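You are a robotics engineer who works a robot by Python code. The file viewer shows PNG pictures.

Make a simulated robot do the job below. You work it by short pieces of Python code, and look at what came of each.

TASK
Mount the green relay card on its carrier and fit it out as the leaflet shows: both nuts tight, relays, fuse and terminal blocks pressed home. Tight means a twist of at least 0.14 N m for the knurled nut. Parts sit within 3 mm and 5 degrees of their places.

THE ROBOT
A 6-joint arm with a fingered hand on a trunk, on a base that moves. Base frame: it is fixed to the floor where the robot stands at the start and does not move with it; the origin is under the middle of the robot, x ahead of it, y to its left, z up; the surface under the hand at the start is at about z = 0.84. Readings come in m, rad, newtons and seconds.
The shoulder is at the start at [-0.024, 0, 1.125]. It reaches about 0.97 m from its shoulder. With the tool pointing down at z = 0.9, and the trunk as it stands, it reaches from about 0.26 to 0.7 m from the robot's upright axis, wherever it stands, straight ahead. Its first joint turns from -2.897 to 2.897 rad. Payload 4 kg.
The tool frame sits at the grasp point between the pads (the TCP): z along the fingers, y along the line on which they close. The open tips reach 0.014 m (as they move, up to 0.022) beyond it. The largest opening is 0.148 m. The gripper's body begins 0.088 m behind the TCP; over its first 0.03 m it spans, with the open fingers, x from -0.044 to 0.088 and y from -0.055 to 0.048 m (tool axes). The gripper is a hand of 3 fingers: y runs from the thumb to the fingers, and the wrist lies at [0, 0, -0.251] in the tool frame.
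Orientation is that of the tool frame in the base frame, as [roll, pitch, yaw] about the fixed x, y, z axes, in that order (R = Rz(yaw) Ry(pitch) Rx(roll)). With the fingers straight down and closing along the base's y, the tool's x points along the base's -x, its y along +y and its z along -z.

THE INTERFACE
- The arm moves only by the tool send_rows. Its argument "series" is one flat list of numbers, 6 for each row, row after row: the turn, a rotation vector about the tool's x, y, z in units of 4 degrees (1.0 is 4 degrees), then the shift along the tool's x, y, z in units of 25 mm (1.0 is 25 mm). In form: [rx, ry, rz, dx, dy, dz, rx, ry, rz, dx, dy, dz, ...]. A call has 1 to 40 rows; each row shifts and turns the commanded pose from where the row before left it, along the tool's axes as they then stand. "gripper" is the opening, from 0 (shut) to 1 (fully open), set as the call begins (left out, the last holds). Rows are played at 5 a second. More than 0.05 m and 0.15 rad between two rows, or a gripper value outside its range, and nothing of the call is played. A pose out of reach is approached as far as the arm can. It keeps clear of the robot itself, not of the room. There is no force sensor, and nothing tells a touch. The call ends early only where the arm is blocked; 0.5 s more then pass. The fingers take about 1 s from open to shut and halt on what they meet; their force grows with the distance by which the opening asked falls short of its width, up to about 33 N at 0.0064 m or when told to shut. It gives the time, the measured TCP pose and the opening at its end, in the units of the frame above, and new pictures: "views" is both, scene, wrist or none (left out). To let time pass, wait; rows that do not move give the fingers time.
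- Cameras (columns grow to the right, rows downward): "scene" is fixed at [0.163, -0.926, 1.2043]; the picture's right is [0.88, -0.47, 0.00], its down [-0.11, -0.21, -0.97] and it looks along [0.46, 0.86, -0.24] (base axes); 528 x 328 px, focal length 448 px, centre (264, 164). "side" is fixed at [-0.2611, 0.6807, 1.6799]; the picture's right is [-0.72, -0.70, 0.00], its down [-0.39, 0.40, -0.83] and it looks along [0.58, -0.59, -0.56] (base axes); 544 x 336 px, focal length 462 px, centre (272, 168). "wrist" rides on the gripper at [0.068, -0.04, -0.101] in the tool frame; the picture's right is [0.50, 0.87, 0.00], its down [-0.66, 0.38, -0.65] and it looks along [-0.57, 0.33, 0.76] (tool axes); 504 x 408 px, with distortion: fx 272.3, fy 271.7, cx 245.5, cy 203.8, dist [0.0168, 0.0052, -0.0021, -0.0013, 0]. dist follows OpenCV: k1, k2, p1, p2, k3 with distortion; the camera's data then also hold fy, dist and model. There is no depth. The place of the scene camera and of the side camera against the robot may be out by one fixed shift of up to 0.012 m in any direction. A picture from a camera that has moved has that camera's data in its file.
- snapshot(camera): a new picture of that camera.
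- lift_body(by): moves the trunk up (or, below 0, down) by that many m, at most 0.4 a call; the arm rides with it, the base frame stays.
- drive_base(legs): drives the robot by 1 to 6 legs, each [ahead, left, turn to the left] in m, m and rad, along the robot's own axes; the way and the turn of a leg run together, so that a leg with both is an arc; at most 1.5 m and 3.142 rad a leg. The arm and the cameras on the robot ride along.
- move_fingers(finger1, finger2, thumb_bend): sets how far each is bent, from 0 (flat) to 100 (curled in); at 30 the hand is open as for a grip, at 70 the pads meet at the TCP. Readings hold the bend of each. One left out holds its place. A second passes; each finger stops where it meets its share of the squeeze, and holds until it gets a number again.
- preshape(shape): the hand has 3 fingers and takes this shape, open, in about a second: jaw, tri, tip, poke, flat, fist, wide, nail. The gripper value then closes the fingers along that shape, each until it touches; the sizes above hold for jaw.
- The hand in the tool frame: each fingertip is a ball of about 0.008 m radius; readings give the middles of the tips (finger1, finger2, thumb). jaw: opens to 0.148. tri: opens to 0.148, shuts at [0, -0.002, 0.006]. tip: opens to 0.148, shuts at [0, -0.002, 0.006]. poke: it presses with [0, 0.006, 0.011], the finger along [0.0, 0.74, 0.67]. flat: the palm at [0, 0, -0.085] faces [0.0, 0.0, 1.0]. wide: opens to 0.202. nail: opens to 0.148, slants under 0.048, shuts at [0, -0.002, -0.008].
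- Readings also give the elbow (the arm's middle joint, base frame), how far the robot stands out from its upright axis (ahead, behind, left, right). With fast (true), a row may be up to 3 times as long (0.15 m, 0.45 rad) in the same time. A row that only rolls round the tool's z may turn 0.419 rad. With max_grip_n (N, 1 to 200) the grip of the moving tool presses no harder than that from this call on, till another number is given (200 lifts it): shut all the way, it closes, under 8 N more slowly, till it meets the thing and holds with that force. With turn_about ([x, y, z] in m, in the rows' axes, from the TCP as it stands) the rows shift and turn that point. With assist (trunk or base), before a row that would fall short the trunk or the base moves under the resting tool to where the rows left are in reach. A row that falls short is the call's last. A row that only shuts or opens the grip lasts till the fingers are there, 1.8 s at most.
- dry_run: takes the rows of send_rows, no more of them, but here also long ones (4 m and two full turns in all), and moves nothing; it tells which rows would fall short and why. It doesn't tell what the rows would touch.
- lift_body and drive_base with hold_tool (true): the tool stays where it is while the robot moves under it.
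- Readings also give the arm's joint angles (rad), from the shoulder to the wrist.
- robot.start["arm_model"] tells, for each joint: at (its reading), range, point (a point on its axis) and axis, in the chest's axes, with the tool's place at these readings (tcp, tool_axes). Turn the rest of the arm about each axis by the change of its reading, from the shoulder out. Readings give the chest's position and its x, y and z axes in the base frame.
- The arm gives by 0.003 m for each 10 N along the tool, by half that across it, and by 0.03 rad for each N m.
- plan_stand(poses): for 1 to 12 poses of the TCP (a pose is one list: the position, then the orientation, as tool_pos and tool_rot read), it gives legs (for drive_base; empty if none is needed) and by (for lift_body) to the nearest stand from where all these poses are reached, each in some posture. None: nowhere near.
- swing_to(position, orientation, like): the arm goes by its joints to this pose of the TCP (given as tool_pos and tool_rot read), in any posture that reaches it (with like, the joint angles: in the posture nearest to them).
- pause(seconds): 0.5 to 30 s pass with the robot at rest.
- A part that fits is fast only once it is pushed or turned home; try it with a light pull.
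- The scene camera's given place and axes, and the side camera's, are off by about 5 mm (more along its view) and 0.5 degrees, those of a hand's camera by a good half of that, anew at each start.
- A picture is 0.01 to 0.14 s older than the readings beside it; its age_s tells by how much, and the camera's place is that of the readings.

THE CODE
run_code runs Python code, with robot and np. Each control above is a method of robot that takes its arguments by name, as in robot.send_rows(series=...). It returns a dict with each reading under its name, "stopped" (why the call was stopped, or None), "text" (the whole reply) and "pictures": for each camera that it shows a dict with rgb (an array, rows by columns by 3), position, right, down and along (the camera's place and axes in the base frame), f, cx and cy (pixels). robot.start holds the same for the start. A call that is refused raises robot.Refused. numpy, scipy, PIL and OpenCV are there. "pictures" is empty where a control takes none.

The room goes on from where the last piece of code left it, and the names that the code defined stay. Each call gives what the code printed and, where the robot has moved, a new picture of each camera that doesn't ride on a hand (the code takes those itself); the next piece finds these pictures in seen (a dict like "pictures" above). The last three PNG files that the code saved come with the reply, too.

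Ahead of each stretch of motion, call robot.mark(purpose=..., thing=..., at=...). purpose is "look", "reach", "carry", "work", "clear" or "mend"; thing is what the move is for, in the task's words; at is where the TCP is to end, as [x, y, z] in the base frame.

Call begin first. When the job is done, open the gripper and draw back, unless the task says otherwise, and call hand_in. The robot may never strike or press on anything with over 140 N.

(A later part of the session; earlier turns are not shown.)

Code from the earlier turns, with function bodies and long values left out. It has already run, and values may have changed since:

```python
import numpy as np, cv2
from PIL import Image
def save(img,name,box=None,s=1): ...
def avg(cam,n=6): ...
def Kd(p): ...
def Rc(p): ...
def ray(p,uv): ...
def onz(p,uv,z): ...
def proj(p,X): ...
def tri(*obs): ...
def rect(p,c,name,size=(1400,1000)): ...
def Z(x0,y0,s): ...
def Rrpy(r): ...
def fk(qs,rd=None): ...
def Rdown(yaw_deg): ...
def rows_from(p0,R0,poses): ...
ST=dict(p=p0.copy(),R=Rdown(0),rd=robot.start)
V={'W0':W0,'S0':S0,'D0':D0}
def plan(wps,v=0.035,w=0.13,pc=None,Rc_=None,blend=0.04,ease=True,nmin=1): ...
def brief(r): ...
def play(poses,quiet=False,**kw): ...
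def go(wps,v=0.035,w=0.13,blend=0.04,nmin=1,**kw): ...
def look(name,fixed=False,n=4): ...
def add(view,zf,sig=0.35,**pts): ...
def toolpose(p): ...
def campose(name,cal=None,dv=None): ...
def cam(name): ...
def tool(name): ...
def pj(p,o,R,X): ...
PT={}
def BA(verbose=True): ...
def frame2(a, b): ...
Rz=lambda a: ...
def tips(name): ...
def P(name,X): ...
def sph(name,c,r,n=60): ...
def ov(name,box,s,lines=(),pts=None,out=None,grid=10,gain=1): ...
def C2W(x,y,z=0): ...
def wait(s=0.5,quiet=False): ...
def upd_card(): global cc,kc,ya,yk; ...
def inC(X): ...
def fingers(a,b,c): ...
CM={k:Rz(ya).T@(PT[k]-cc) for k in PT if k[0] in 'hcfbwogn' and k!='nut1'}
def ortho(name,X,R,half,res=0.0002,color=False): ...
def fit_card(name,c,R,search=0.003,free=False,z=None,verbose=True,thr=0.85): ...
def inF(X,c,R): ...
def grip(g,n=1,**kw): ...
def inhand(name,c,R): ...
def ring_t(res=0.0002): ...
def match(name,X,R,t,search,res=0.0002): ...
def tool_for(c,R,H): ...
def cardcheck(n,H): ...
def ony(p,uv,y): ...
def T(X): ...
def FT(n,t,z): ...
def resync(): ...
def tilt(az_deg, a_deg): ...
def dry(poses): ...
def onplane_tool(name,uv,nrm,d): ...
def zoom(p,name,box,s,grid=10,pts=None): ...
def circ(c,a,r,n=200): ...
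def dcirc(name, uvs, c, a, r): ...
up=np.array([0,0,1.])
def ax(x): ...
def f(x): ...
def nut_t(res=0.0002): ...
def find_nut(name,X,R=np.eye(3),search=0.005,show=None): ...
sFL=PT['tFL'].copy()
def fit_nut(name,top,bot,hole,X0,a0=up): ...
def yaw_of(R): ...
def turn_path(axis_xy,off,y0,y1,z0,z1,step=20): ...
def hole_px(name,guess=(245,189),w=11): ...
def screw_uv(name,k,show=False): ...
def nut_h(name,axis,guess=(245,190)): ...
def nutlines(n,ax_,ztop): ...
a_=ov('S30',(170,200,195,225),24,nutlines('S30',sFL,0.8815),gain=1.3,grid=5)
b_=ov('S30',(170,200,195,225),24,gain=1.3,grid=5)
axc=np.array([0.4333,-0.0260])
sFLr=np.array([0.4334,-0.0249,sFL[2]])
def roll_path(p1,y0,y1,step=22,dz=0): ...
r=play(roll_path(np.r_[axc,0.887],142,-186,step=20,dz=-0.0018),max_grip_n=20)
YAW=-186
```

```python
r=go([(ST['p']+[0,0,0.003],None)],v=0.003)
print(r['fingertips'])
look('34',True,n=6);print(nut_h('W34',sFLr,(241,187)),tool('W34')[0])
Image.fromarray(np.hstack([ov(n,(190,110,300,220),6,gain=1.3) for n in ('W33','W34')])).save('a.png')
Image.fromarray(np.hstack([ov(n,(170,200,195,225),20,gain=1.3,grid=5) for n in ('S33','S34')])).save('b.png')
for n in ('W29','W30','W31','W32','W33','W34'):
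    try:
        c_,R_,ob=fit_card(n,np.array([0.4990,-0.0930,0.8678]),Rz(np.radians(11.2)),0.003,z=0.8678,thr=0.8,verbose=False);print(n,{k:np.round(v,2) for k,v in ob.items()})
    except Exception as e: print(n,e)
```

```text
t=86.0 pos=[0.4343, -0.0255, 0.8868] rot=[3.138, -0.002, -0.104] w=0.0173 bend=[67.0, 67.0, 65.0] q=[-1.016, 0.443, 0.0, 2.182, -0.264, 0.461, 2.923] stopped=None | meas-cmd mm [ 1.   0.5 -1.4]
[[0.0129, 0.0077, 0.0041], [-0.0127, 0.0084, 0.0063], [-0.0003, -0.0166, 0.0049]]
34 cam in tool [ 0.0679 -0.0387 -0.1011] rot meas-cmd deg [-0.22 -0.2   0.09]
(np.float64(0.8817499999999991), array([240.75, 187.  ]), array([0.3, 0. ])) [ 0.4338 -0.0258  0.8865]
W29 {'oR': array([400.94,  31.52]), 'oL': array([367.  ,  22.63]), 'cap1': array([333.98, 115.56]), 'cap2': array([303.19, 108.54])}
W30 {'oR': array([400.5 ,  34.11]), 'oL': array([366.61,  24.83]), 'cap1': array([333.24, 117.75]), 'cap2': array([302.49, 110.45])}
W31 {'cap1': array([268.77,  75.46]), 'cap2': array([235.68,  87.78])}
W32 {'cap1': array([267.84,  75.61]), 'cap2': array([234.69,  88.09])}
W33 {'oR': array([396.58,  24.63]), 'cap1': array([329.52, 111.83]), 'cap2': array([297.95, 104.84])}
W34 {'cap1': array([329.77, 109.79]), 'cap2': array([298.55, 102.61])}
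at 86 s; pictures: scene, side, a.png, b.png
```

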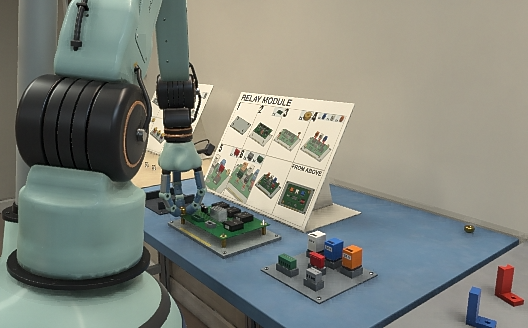

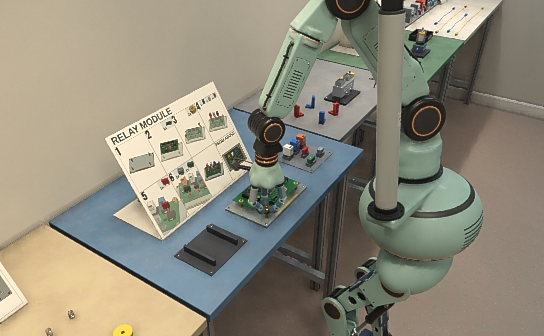

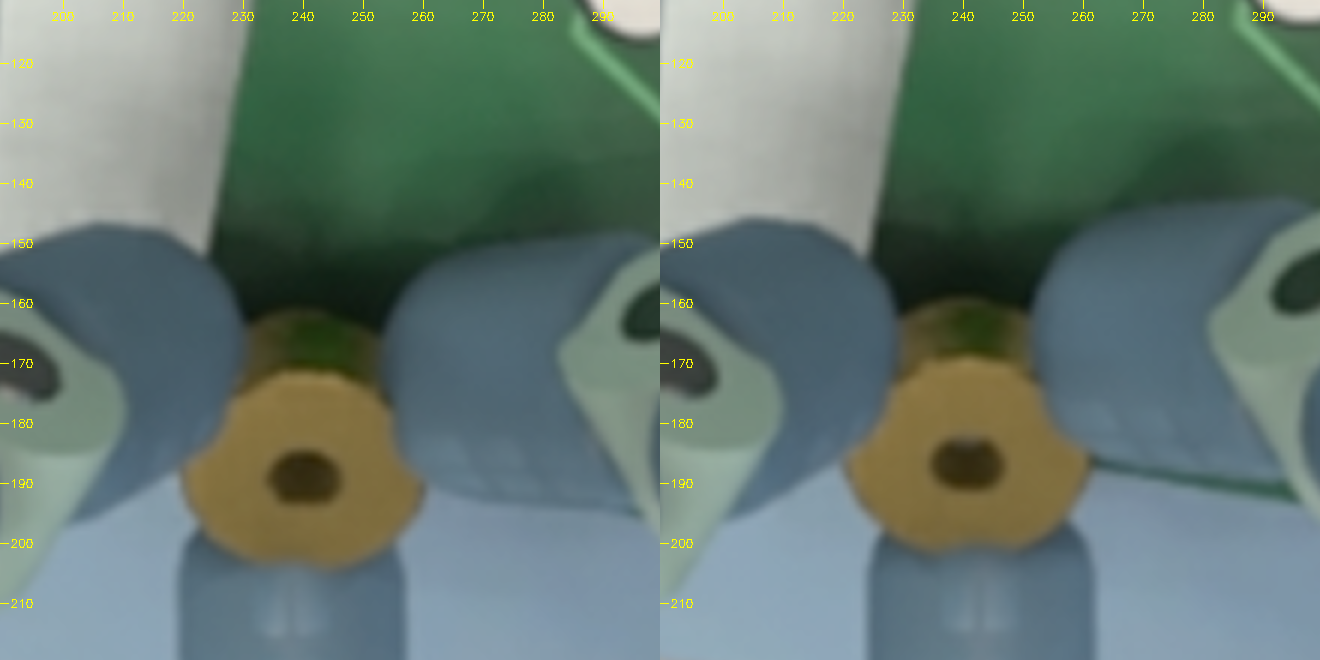

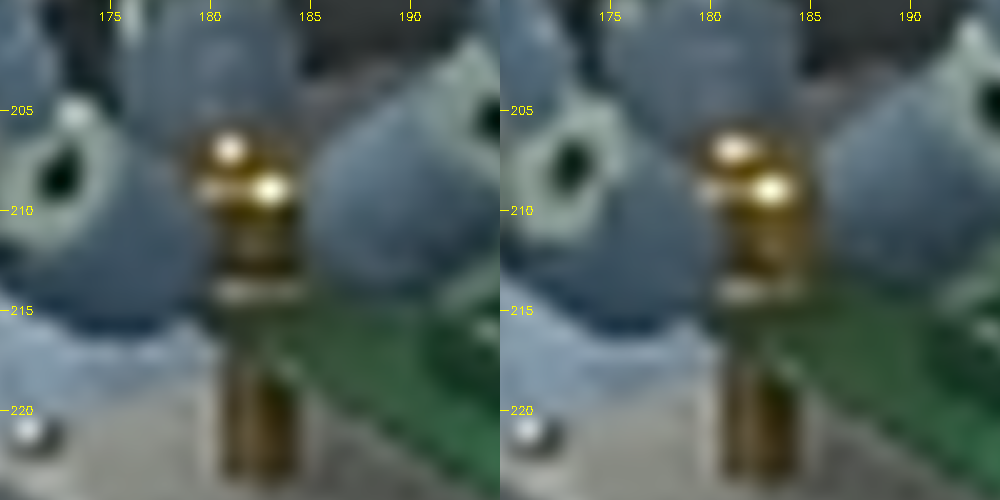

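```python
def finger_lag(name):
    # column of the far finger against the nut's, in px: positive = dragged back by the nut
    img=V[name]['rgb'].astype(float);row=img[222:232,205:280].mean(0)
    return row
def stroke(axc,z_free,z_end,y0=142,y1=-186,N=20,tag='x',axis=None):
    global YAW
    grip(0.18)
    play(roll_path(np.r_[axc,z_free],YAW,y0),quiet=True);YAW=y0
    look(tag+'a');print(' free',nut_h('W'+tag+'a',axis,(243,187)))
    grip(0.0,max_grip_n=12)
    path=roll_path(np.r_[axc,z_free-0.0005],y0,y1+8,step=20,dz=z_end-z_free+0.0005)
    path+=[(path[-1][0],Rdown(y1+3)),(path[-1][0],Rdown(y1))]
    r=play(path,max_grip_n=N);YAW=y1;print(' tips',r['fingertips'])
    look(tag+'b',True,n=6);print(' end',nut_h('W'+tag+'b',axis,(243,188)),tool('W'+tag+'b')[0])
axc=np.array([0.4331,-0.0256])
stroke(axc,0.8865,0.8848,tag='35',axis=sFLr)
Image.fromarray(np.hstack([ov(n,(190,120,300,240),6,gain=1.3) for n in ('W35a','W35b')])).save('a.png')
Image.fromarray(np.hstack([ov(n,(170,200,195,225),20,gain=1.3,grid=5) for n in ('S34','S35b')])).save('b.png')
for n in ('W35a','W35b'):
    c_,R_,ob=fit_card(n,np.array([0.4990,-0.0930,0.8678]),Rz(np.radians(11.2)),0.003,z=0.8678,thr=0.8,verbose=False);print(n,{k:np.round(v,2) for k,v in ob.items()})
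```

```text
t=87.2 pos=[0.4335, -0.0255, 0.8875] rot=[3.139, -0.004, -0.104] w=0.0265 bend=[63.0, 63.0, 62.0] q=[-1.016, 0.442, 0.0, 2.182, -0.264, 0.463, 2.922] stopped=None 
 tips [[0.0178, 0.0099, 0.0058], [-0.018, 0.0104, 0.0061], [-0.0002, -0.0212, 0.006]] | meas-cmd mm [ 0.2  0.5 -0.7]
35a cam in tool [ 0.0696 -0.0391 -0.1008] rot meas-cmd deg [-0.15  0.03  0.43]
 free (np.float64(0.8824499999999991), array([242.19, 188.55]), array([0.5, 0. ]))
t=92.0 pos=[0.4328, -0.0246, 0.886] rot=[3.139, -0.001, -0.657] w=0.0181 bend=[66.0, 66.0, 65.0] q=[-1.016, 0.447, 0.0, 2.178, -0.258, 0.463, -2.812] stopped=None 
 tips [[0.013, 0.0077, 0.0051], [-0.014, 0.008, 0.0048], [-0.0001, -0.0155, 0.0051]] | meas-cmd mm [-0.3  1.  -0.5]
t=96.4 pos=[0.4339, -0.025, 0.8846] rot=[3.14, 0.001, -0.099] w=0.0175 bend=[67.0, 66.0, 65.0] q=[-1.016, 0.45, 0.0, 2.178, -0.257, 0.459, 2.913] stopped=None | meas-cmd mm [ 0.8  0.6 -0.2]
 tips [[0.0133, 0.007, 0.0051], [-0.0133, 0.0068, 0.0055], [0.0, -0.0146, 0.0045]]
35b cam in tool [ 0.0685 -0.0393 -0.1018] rot meas-cmd deg [-0.19  0.01  0.34]
 end (np.float64(0.8815499999999992), array([242.1 , 189.38]), array([0.9, 0. ])) [ 0.4335 -0.0248  0.8846]
W35a {'cap1': array([269.53,  77.14]), 'cap2': array([236.05,  89.39])}
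W35b {'oR': array([400.87,  27.75]), 'cap1': array([332.47, 113.92]), 'cap2': array([301.18, 106.61])}
at 96 s; pictures: scene, side, a.png, b.png
```

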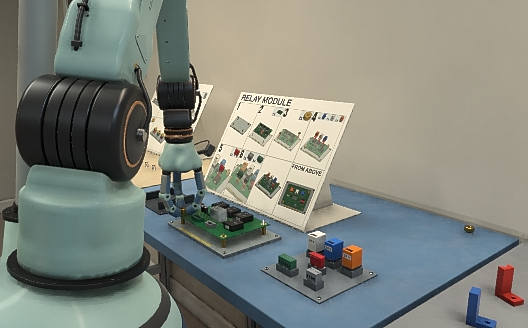

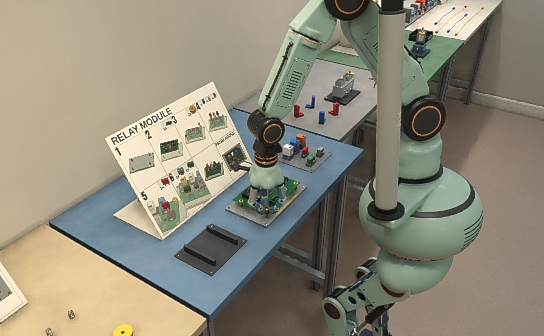

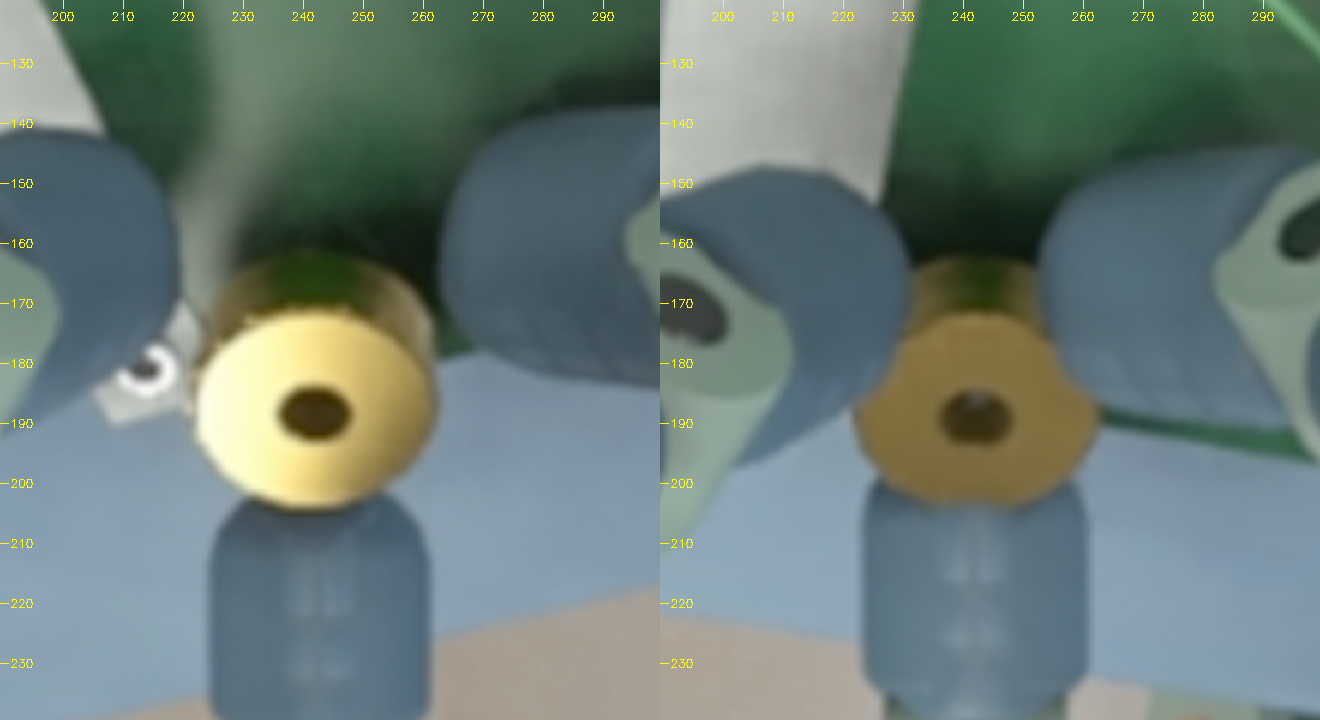

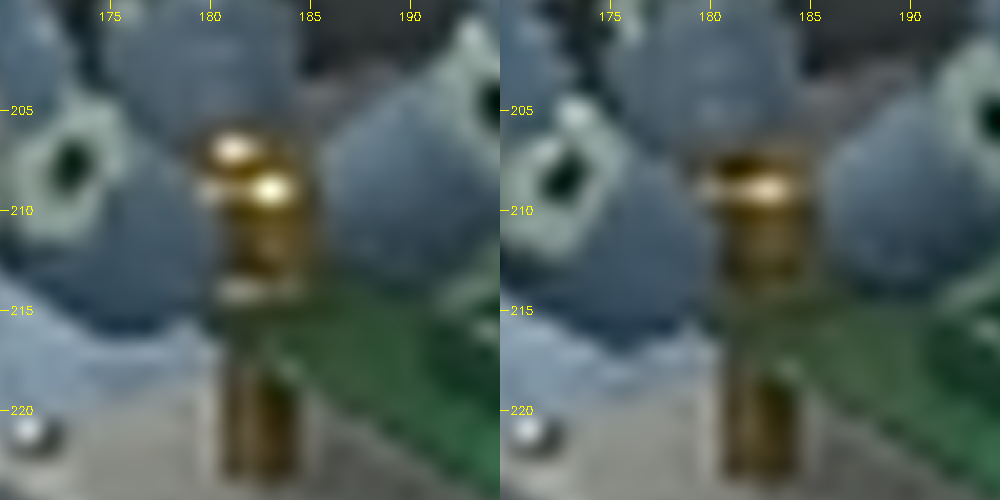

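```python
stroke(axc,0.8858,0.8848,tag='36',axis=sFLr)
Image.fromarray(np.hstack([ov(n,(190,120,300,240),6,gain=1.3) for n in ('W35b','W36b')])).save('a.png')
Image.fromarray(np.hstack([ov(n,(170,200,195,225),20,gain=1.3,grid=5) for n in ('S35b','S36b')])).save('b.png')
for n in ('W36a','W36b'):
    c_,R_,ob=fit_card(n,np.array([0.4990,-0.0930,0.8678]),Rz(np.radians(11.2)),0.003,z=0.8678,thr=0.8,verbose=False);print(n,{k:np.round(v,2) for k,v in ob.items()})
```

```text
t=97.7 pos=[0.4341, -0.025, 0.8846] rot=[3.14, 0.001, -0.097] w=0.0265 bend=[64.0, 63.0, 63.0] q=[-1.016, 0.452, 0.0, 2.178, -0.26, 0.457, 2.915] stopped=None 
 tips [[0.0168, 0.0102, 0.0057], [-0.0188, 0.0102, 0.0056], [0.0002, -0.0187, 0.0054]] | meas-cmd mm [ 1.   0.6 -0.2]
36a cam in tool [ 0.0701 -0.0393 -0.0996] rot meas-cmd deg [-0.29  0.12  0.29]
 free (np.float64(0.8812499999999992), array([241.34, 188.48]), array([0.5, 0. ]))
t=103.0 pos=[0.4326, -0.025, 0.8848] rot=[3.135, -0.001, -0.661] w=0.018 bend=[67.0, 67.0, 65.0] q=[-1.016, 0.452, 0.0, 2.176, -0.255, 0.463, -2.81] stopped=None 
 tips [[0.0127, 0.0082, 0.0049], [-0.0134, 0.007, 0.0055], [0.0002, -0.0165, 0.0048]] | meas-cmd mm [-0.5  0.6 -1. ]
t=107.3 pos=[0.4334, -0.0253, 0.8853] rot=[3.14, 0.004, -0.102] w=0.0178 bend=[67.0, 67.0, 65.0] q=[-1.012, 0.452, 0.0, 2.176, -0.248, 0.459, 2.902] stopped=None | meas-cmd mm [0.3 0.3 0.5]
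 tips [[0.0124, 0.0097, 0.0044], [-0.0134, 0.007, 0.0055], [-0.0006, -0.015, 0.0047]]
36b cam in tool [ 0.0696 -0.0394 -0.0996] rot meas-cmd deg [-0.17  0.41  0.19]
 end (np.float64(0.8810999999999992), array([241.33, 189.57]), array([1., 0.])) [ 0.4338 -0.0251  0.8842]
W36a {'cap1': array([268.42,  76.76]), 'cap2': array([234.46,  89.36])}
W36b {'oR': array([405.28,  28.32]), 'cap1': array([335.33, 114.91]), 'cap2': array([303.82, 107.59])}
at 107 s; pictures: scene, side, a.png, b.png
```

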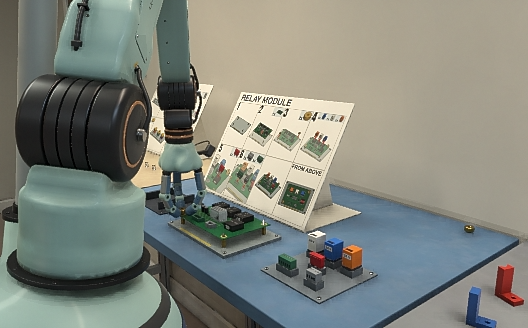

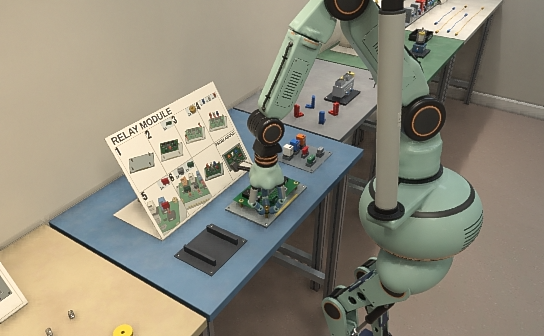

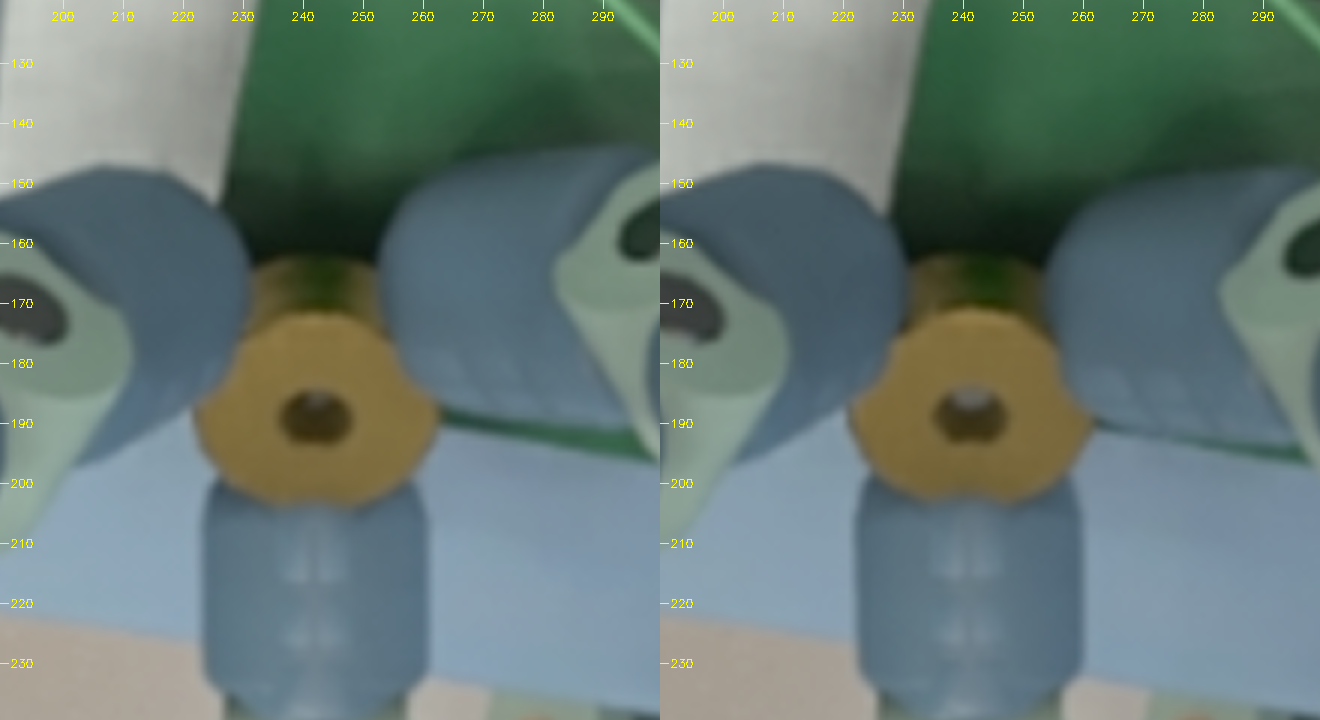

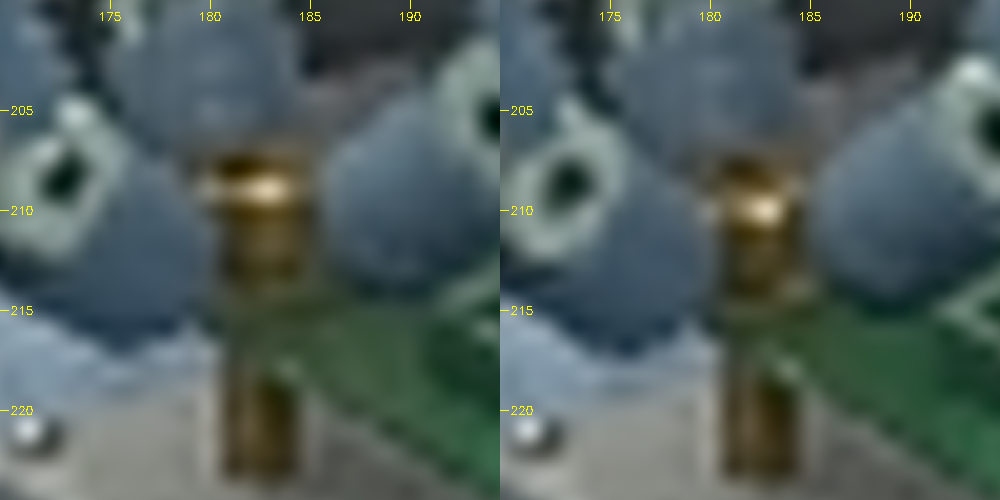

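```python
stroke(axc,0.8852,0.8846,y0=-6,N=33,tag='37',axis=sFLr)
Image.fromarray(np.hstack([ov(n,(190,120,300,240),6,gain=1.3) for n in ('W36b','W37b')])).save('a.png')
Image.fromarray(np.hstack([ov(n,(170,200,195,225),20,gain=1.3,grid=5) for n in ('S36b','S37b')])).save('b.png')
Image.fromarray(np.hstack([ov(n,(228,175,256,203),16,gain=1.3,grid=5) for n in ('W35b','W36b','W37b')])).save('c.png')
for n in ('W37b',):
    c_,R_,ob=fit_card(n,np.array([0.4990,-0.0930,0.8678]),Rz(np.radians(11.2)),0.003,z=0.8678,thr=0.8,verbose=False);print(n,{k:np.round(v,2) for k,v in ob.items()})
```

```text
t=108.6 pos=[0.4338, -0.0241, 0.8848] rot=[3.14, 0.005, -0.099] w=0.027 bend=[64.0, 63.0, 63.0] q=[-1.012, 0.45, 0.0, 2.175, -0.248, 0.461, 2.899] stopped=None 
 tips [[0.0164, 0.0121, 0.0051], [-0.0181, 0.0092, 0.0068], [0.0005, -0.02, 0.0048]] | meas-cmd mm [0.7 1.5 0. ]
37a cam in tool [ 0.0685 -0.0408 -0.1008] rot meas-cmd deg [0.02 0.03 0.56]
 free (np.float64(0.8806999999999993), array([241.28, 186.87]), array([1.5, 0. ]))
t=112.4 pos=[0.4347, -0.0262, 0.8848] rot=[3.141, 0.0, 3.044] w=0.0148 bend=[66.0, 66.0, 66.0] q=[-1.014, 0.447, 0.0, 2.18, -0.257, 0.457, -0.23] stopped=None 
 tips [[0.0144, 0.0082, 0.0064], [-0.0129, 0.0082, 0.0049], [-0.0001, -0.0149, 0.0062]] | meas-cmd mm [ 1.6 -0.6 -0.4]
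t=115.3 pos=[0.4324, -0.0242, 0.885] rot=[-3.138, 0.001, -0.107] w=0.0159 bend=[67.0, 67.0, 66.0] q=[-1.014, 0.449, 0.0, 2.183, -0.253, 0.449, 2.916] stopped=None | meas-cmd mm [-0.7  1.4  0.4]
 tips [[0.014, 0.0055, 0.0045], [-0.0119, 0.0068, 0.005], [-0.0002, -0.0137, 0.0053]]
37b cam in tool [ 0.0692 -0.0393 -0.1005] rot meas-cmd deg [ 0.23  0.16 -0.06]
 end (np.float64(0.8811999999999992), array([243.61, 188.71]), array([1.2, 0. ])) [ 0.4327 -0.0242  0.8842]
W37b {'oR': array([407.34,  25.71]), 'cap1': array([337.41, 113.38]), 'cap2': array([305.8 , 106.19])}
at 115 s; pictures: scene, side, a.png, b.png, c.png
```

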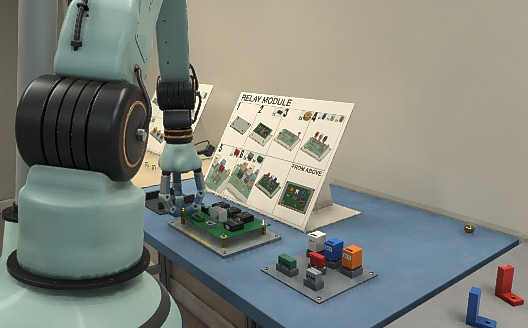

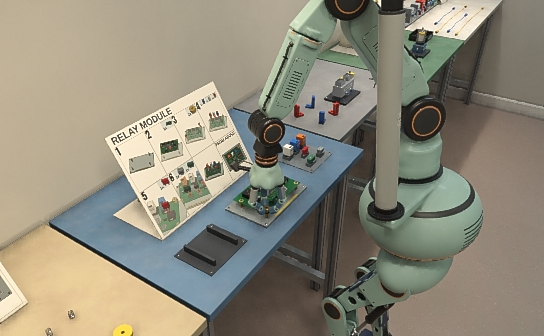

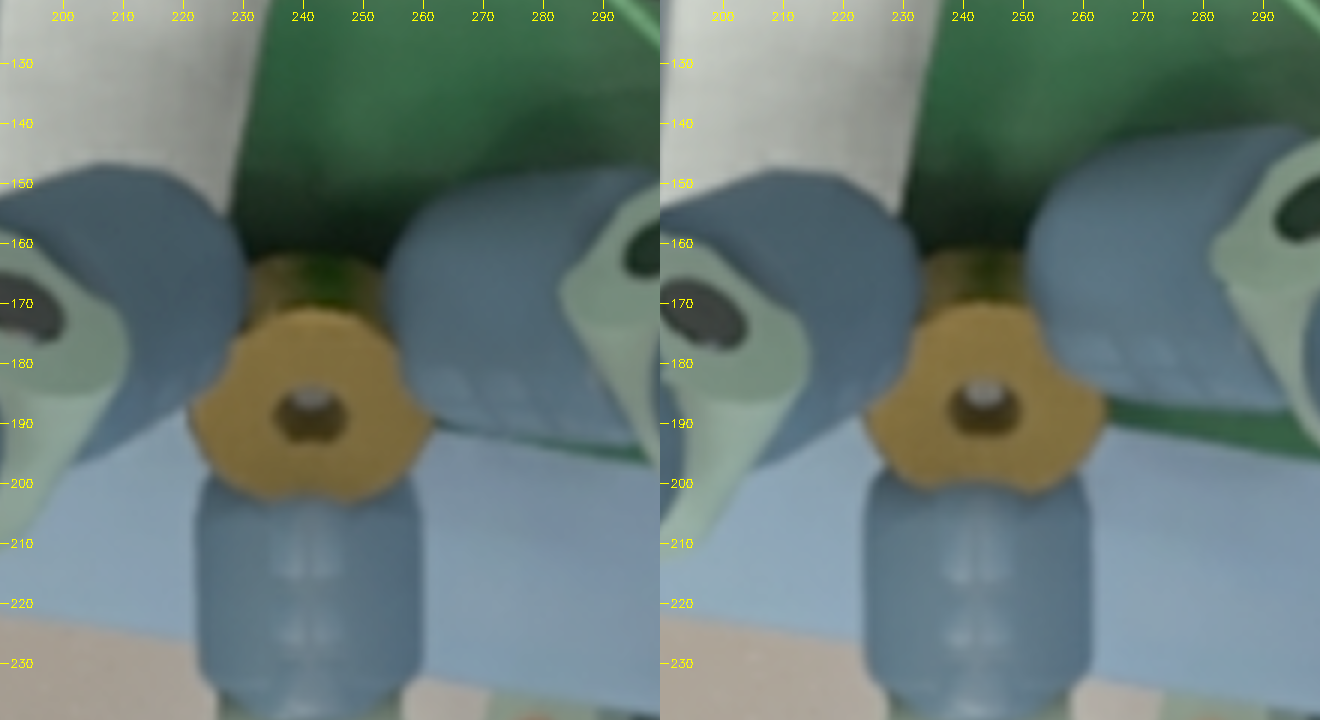

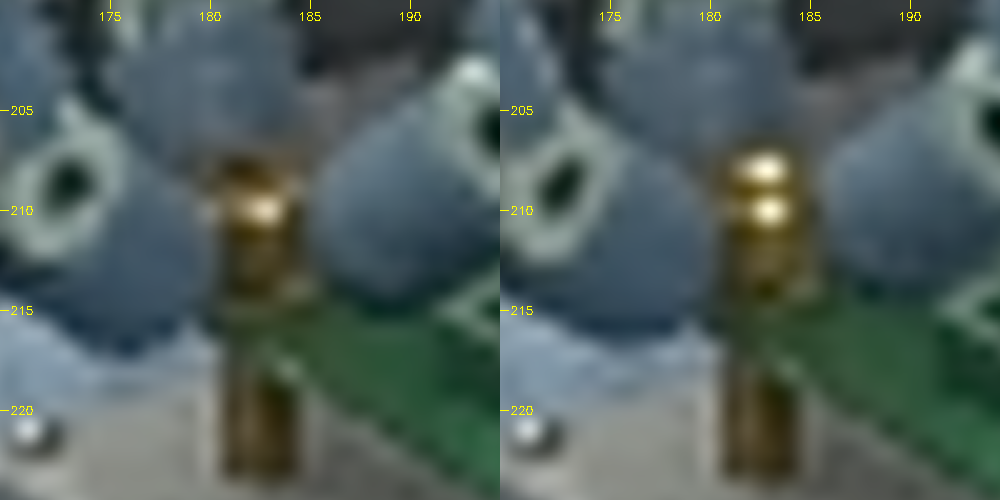

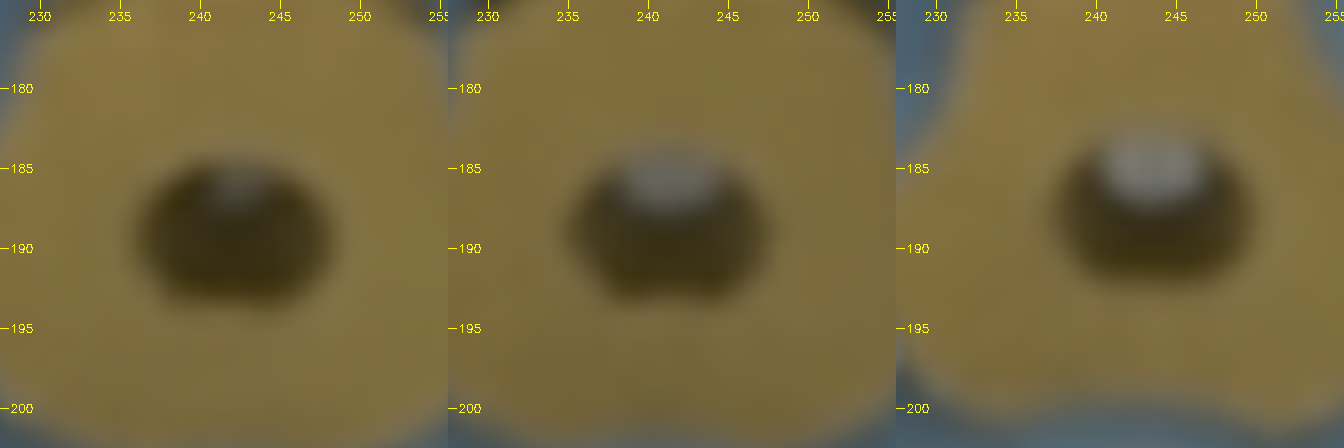

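```python
def studvis(name,guess=(243,188)):
    img=V[name]['rgb'].astype(float);u,v=int(guess[0]),int(guess[1])
    sub=(img[v-9:v+10,u-10:u+11]/255)**2.2
    brass=np.median(np.r_[sub[:,:2].reshape(-1,3),sub[:,-2:].reshape(-1,3)],0)
    g=sub[...,2]-sub[...,0]*brass[2]/brass[0]   # grey content
    yy,xx=np.mgrid[-9:10,-10:11];m=((xx/8.5)**2+(yy/7.5)**2)<1
    return round(float((np.clip(g,0,None)*m).sum()/brass[0]),2)
for n in ('W29','W30','W33','W34','W35b','W36b','W37b'): print(n,studvis(n,hole_px(n,(242,189))))
for n in ('W33','W35b','W36b','W37b'):
    rd=V[n]['rd'];print(n,[round(np.degrees(np.arctan2(t_[1],t_[0]))%360-a_,1) for t_,a_ in zip(rd['fingertips'],(30,150,270))])
```

```text
W29 1.62
W30 1.84
W33 1.26
W34 1.95
W35b 2.64
W36b 8.06
W37b 11.04
W33 [np.float64(7.0), np.float64(11.9), np.float64(0.0)]
W35b [np.float64(-2.2), np.float64(2.9), np.float64(0.0)]
W36b [np.float64(8.0), np.float64(2.4), np.float64(-2.3)]
W37b [np.float64(-8.6), np.float64(0.3), np.float64(-0.8)]
at 115 s; pictures: none, as the robot has not moved
```

```python
stroke(axc,0.8848,0.8843,y0=54,N=33,tag='38',axis=sFLr)
def lag(n):
    rd=V[n]['rd'];return [round(float(np.degrees(np.arctan2(t_[1],t_[0]))%360-a_),1) for t_,a_ in zip(rd['fingertips'],(30,150,270))]
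print(studvis('W38b',hole_px('W38b',(243,188))),lag('W38b'))
Image.fromarray(np.hstack([ov(n,(190,120,300,240),6,gain=1.3) for n in ('W37b','W38b')])).save('a.png')
Image.fromarray(np.hstack([ov(n,(170,200,195,225),20,gain=1.3,grid=5) for n in ('S37b','S38b')])).save('b.png')
Image.fromarray(np.hstack([ov(n,(228,175,256,203),16,gain=1.3,grid=5) for n in ('W36b','W37b','W38b')])).save('c.png')
```

```text
t=116.6 pos=[0.4348, -0.0253, 0.8839] rot=[-3.141, 0.003, -0.102] w=0.0249 bend=[64.0, 64.0, 64.0] q=[-1.012, 0.449, 0.0, 2.182, -0.253, 0.452, 2.908] stopped=None 
 tips [[0.0179, 0.009, 0.0059], [-0.0182, 0.0102, 0.0058], [-0.0005, -0.0201, 0.0053]] | meas-cmd mm [ 1.7  0.3 -0.7]
38a cam in tool [ 0.069  -0.0391 -0.1018] rot meas-cmd deg [-0.   -0.03  0.23]
 free (np.float64(0.8791999999999994), array([242.75, 187.06]), array([ 1.3, -0. ]))
t=120.9 pos=[0.4345, -0.025, 0.8837] rot=[3.141, 0.0, -2.2] w=0.0165 bend=[66.0, 66.0, 65.0] q=[-1.014, 0.449, 0.0, 2.18, -0.26, 0.456, -1.269] stopped=None 
 tips [[0.0139, 0.0079, 0.0062], [-0.0134, 0.0083, 0.0058], [0.0006, -0.0155, 0.0049]] | meas-cmd mm [ 1.4  0.6 -1.1]
t=124.4 pos=[0.4379, -0.0201, 0.8862] rot=[-3.132, -0.006, -0.103] w=0.003 bend=[73.0, 78.0, 68.0] q=[-1.014, 0.45, 0.0, 2.171, -0.262, 0.454, 2.92] stopped=None | meas-cmd mm [4.8 5.5 1.9]
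 tips [[0.0091, -0.011, 0.0013], [0.0107, 0.0019, -0.0037], [0.0007, -0.0088, 0.0052]]
38b cam in tool [ 0.0693 -0.0394 -0.1006] rot meas-cmd deg [ 0.38 -0.29  0.18]
 end (np.float64(0.8747999999999999), array([238.45, 189.4 ]), array([ 9.1, -0.1])) [ 0.4383 -0.0203  0.886 ]
72.8 [279.6, -139.9, 4.5]
at 124 s; pictures: scene, side, a.png, b.png, c.png
```

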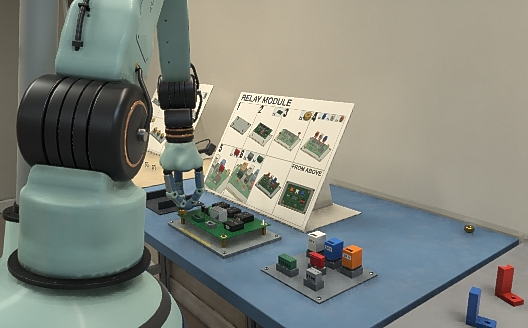

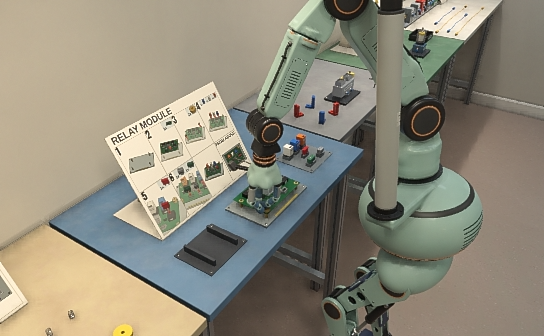

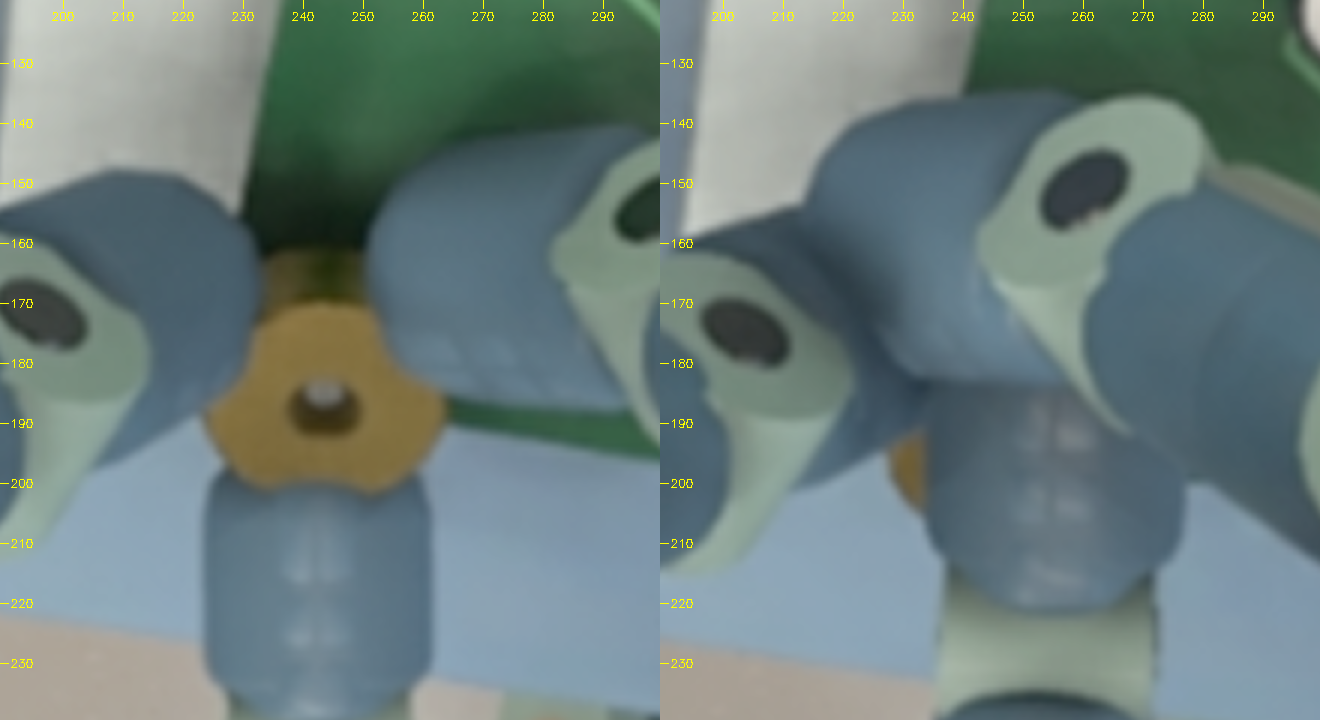

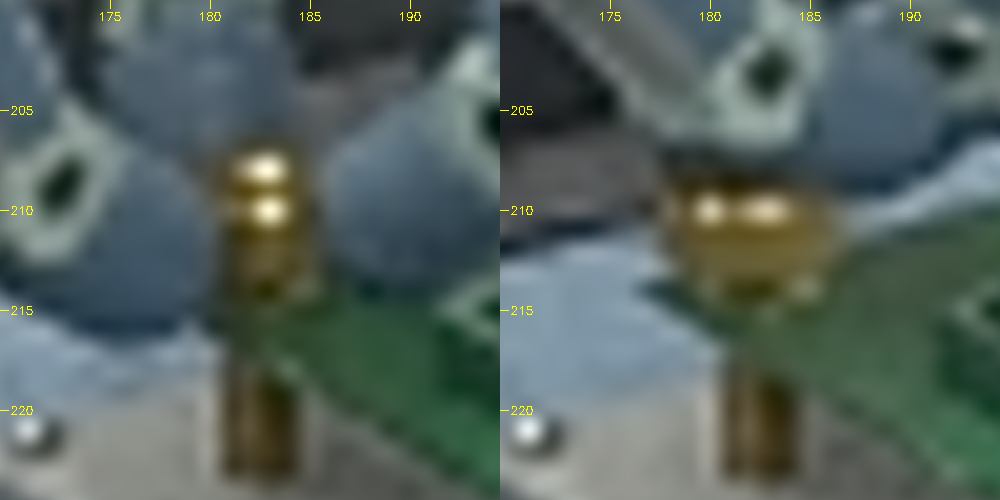

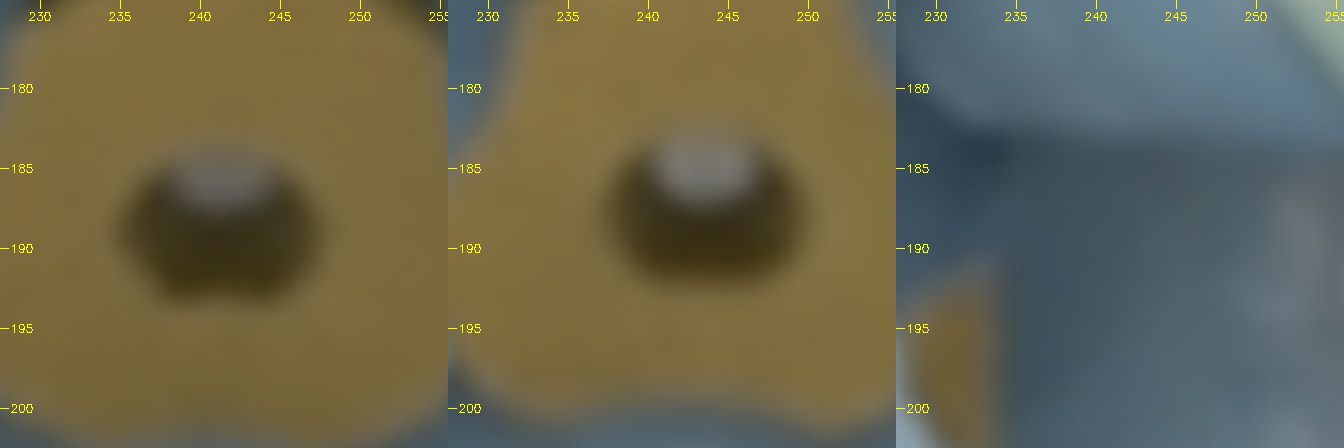

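```python
robot.mark(purpose='work',thing='knurled nut on the front left stud (tighten)',at=[sFL[0],sFL[1],0.884])
r=grip(0.2,n=2)
look('39',n=6);print(studvis('W39',hole_px('W39',(243,188))),nut_h('W39',sFLr,(243,188)))
r=play(roll_path(np.r_[axc,0.8848],-186,-70));YAW=-70
print(r['fingertips'])
look('40',True,n=6)
c,R,ob=fit_card('W40',np.array([0.4990,-0.0930,0.8678]),Rz(np.radians(11.2)),0.003,z=0.8678,thr=0.8)
Image.fromarray(np.hstack([ov(n,(228,175,256,203),16,gain=1.3,grid=5) for n in ('W37b','W39')])).save('a.png')
ov('W40',(0,0,504,408),2,pts=P('W40',[c+R@CM[k] for k in CM]+[PT[k] for k in PT if k[0] in 'spt']),out='b.png',grid=20)
```

```text
t=126.3 pos=[0.4468, -0.0189, 0.8852] rot=[-3.131, -0.01, -0.105] w=0.0253 bend=[62.0, 75.0, 63.0] q=[-1.005, 0.452, 0.0, 2.162, -0.271, 0.454, 2.92] stopped=None 
 tips [[0.0179, 0.0139, 0.0062], [0.0014, 0.004, -0.0044], [0.0, -0.0213, 0.0059]] | meas-cmd mm [13.7  6.7  0.9]
39 cam in tool [ 0.0691 -0.0384 -0.1009] rot meas-cmd deg [ 0.5  -0.66 -0.1 ]
252.3 (np.float64(0.874), array([241.28, 181.06]), array([ 1.2, 21.5]))
t=128.3 pos=[0.4339, -0.025, 0.8844] rot=[-3.137, 0.002, 1.926] w=0.0284 bend=[62.0, 64.0, 63.0] q=[-1.014, 0.45, 0.0, 2.176, -0.253, 0.464, 0.885] stopped=None | meas-cmd mm [ 0.8  0.6 -0.4]
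[[0.0203, 0.0118, 0.0064], [-0.0174, 0.0112, 0.0047], [0.0, -0.0213, 0.0059]]
40 cam in tool [ 0.0678 -0.0407 -0.1018] rot meas-cmd deg [-0.21  0.16  0.26]
W40 card [ 0.499  -0.0951  0.8667] rpy [-0.01  0.   10.83] sd [0.3 0.2 0.2 0.9 1.  2.1] ['hBL', 'fL', 'wB', 'oR', 'cap1', 'cap2'] rms 0.12
at 128 s; pictures: scene, side, a.png, b.png
```

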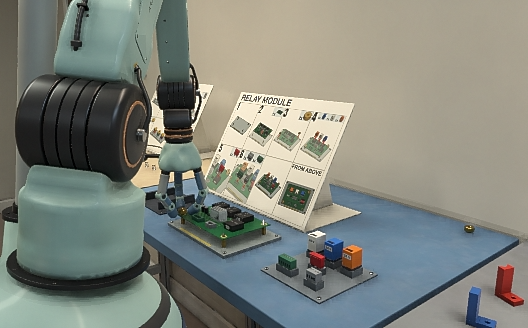

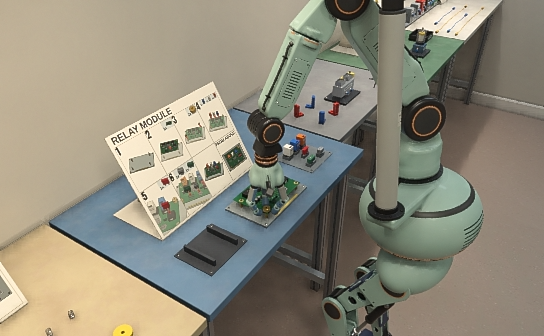

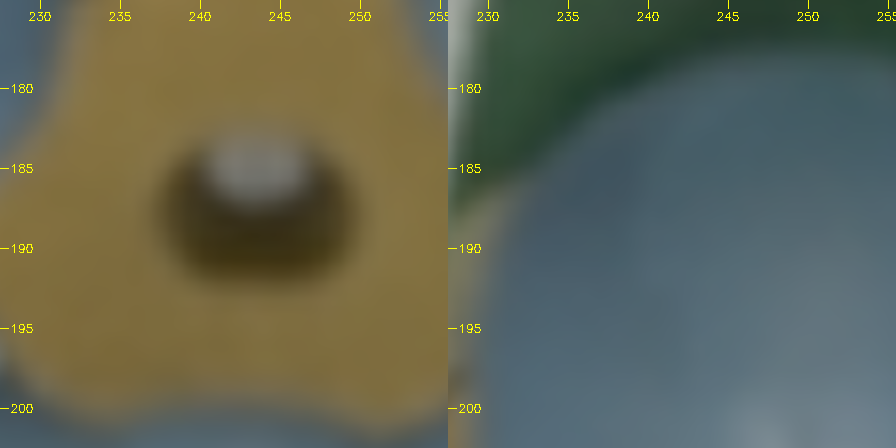

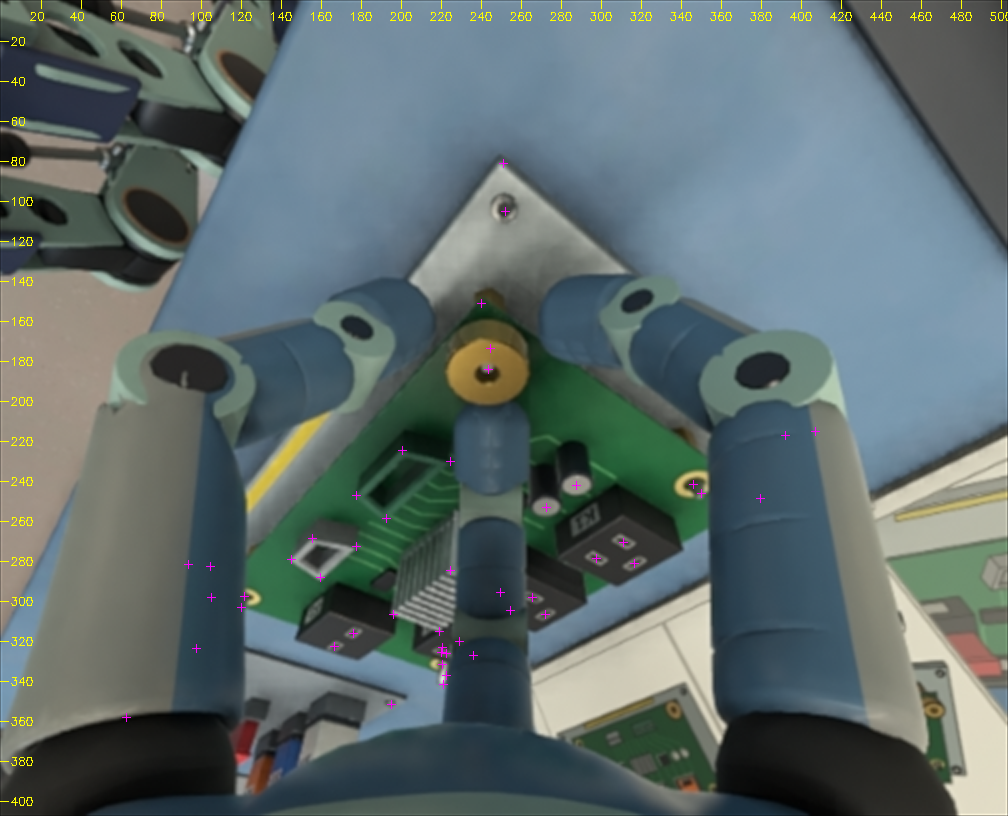

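```python
CARD=[np.array([0.4990,-0.0940,0.8675]),Rz(np.radians(11.0))]
def relyaw(n):
    c_,R_,ob=fit_card(n,CARD[0],CARD[1],0.003,z=0.8675,thr=0.8,verbose=False)
    Rt=tool(n)[1];y=yaw_of(R_.T@Rt)+11.0
    return round(float((y-YAW+180)%360-180),2),len(ob)
def report(n):
    rd=V[n]['rd'];print(n,'yaw',YAW,'wrist lag (cam)',relyaw(n),'read',round((yaw_of(tool(n)[1])-YAW+180)%360-180,2),'finger lag',lag(n),'tip z',[t_[2] for t_ in rd['fingertips']],'r',[round(float(np.hypot(*t_[:2])),4) for t_ in rd['fingertips']])
report('W40')
r=go([(np.r_[axc,0.8843],None)],quiet=True,gripper=0.0,max_grip_n=20,nmin=5)
look('41');report('W41')
names=['W41']
for i in range(2):
    YAW-=12;r=play([(ST['p'],Rdown(YAW+6)),(ST['p'],Rdown(YAW))],quiet=True)
    look('42_%d'%i);report('W42_%d'%i);names.append('W42_%d'%i)
Image.fromarray(np.hstack([ov(n,(195,130,295,240),4.5,gain=1.3) for n in names])).save('a.png')
```

```text
W40 yaw -70 wrist lag (cam) (0.44, 6) read 0.27 finger lag [0.2, -2.8, 0.0] tip z [0.0064, 0.0047, 0.0059] r [0.0235, 0.0207, 0.0213]
41 cam in tool [ 0.0691 -0.0405 -0.1021] rot meas-cmd deg [-0.41  0.3   0.16]
W41 yaw -70 wrist lag (cam) (0.24, 6) read 0.23 finger lag [-2.8, -1.1, -0.4] tip z [0.0052, 0.005, 0.0057] r [0.0155, 0.0135, 0.014]
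42_0 cam in tool [ 0.0669 -0.0396 -0.1018] rot meas-cmd deg [-0.27  0.29  0.68]
W42_0 yaw -82 wrist lag (cam) (0.62, 8) read 0.73 finger lag [-11.7, -8.4, -0.4] tip z [0.0059, 0.0053, 0.0057] r [0.0159, 0.0142, 0.014]
42_1 cam in tool [ 0.0683 -0.0401 -0.1017] rot meas-cmd deg [-0.51  0.07  0.37]
W42_1 yaw -94 wrist lag (cam) (0.27, 5) read 0.36 finger lag [-11.1, -12.0, -0.4] tip z [0.0054, 0.0039, 0.0057] r [0.0148, 0.0147, 0.014]
at 132 s; pictures: scene, side, a.png
```

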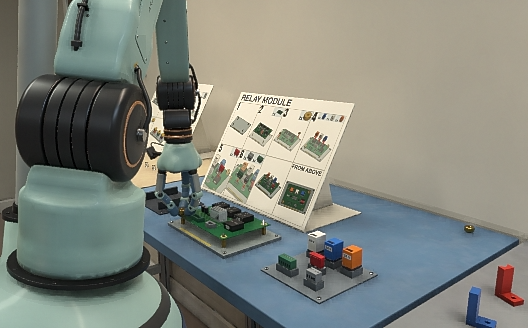

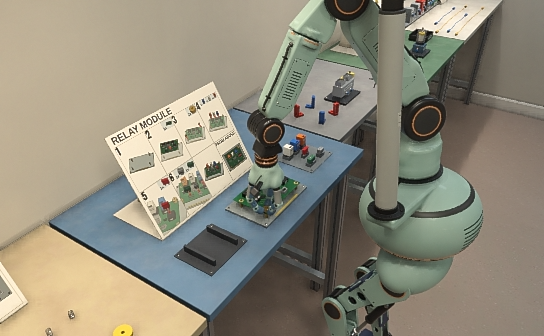

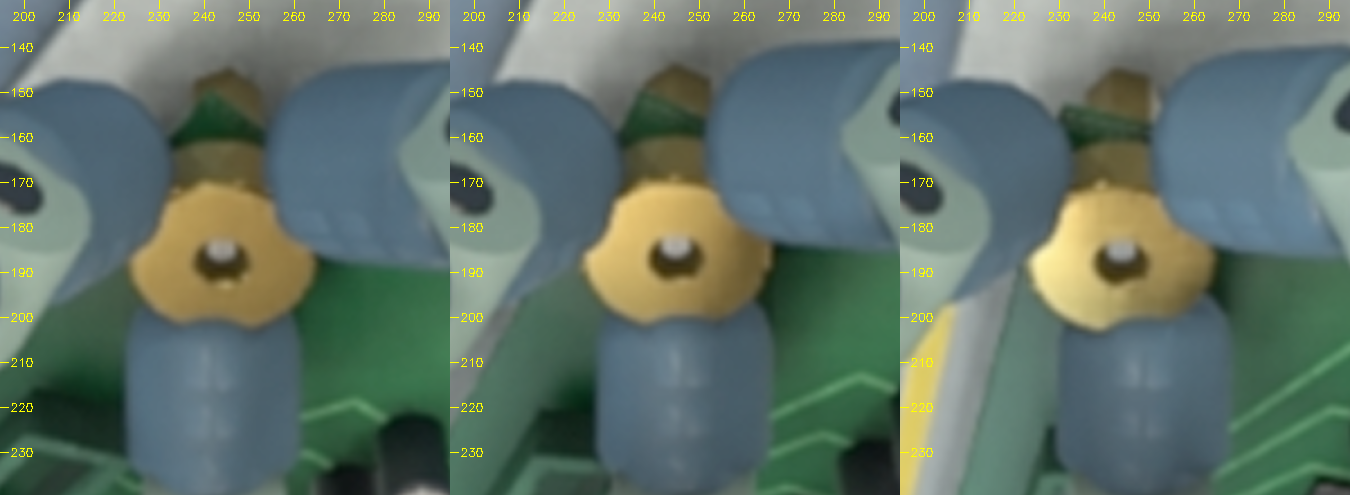

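```python
names=['W42_1']
YAW-=14;r=play([(ST['p'],Rdown(YAW+14)),(ST['p'],Rdown(YAW+9)),(ST['p'],Rdown(YAW+4)),(ST['p'],Rdown(YAW))],max_grip_n=33)
look('43',True);report('W43');names.append('W43')
Image.fromarray(np.hstack([ov(n,(195,130,295,240),6,gain=1.3) for n in names])).save('a.png')
```

```text
t=133.3 pos=[0.4326, -0.0255, 0.8842] rot=[-3.142, 0.007, 1.269] w=0.0147 bend=[67.0, 68.0, 66.0] q=[-1.016, 0.454, 0.0, 2.176, -0.253, 0.461, 1.541] stopped=None | meas-cmd mm [-0.5  0.1 -0.1]
43 cam in tool [ 0.0688 -0.0396 -0.1016] rot meas-cmd deg [-0.31  0.27  0.67]
W43 yaw -108 wrist lag (cam) (0.67, 3) read 0.73 finger lag [-13.4, -19.7, -0.4] tip z [0.0051, 0.0051, 0.0049] r [0.0154, 0.0139, 0.0129]
at 133 s; pictures: scene, side, a.png
```

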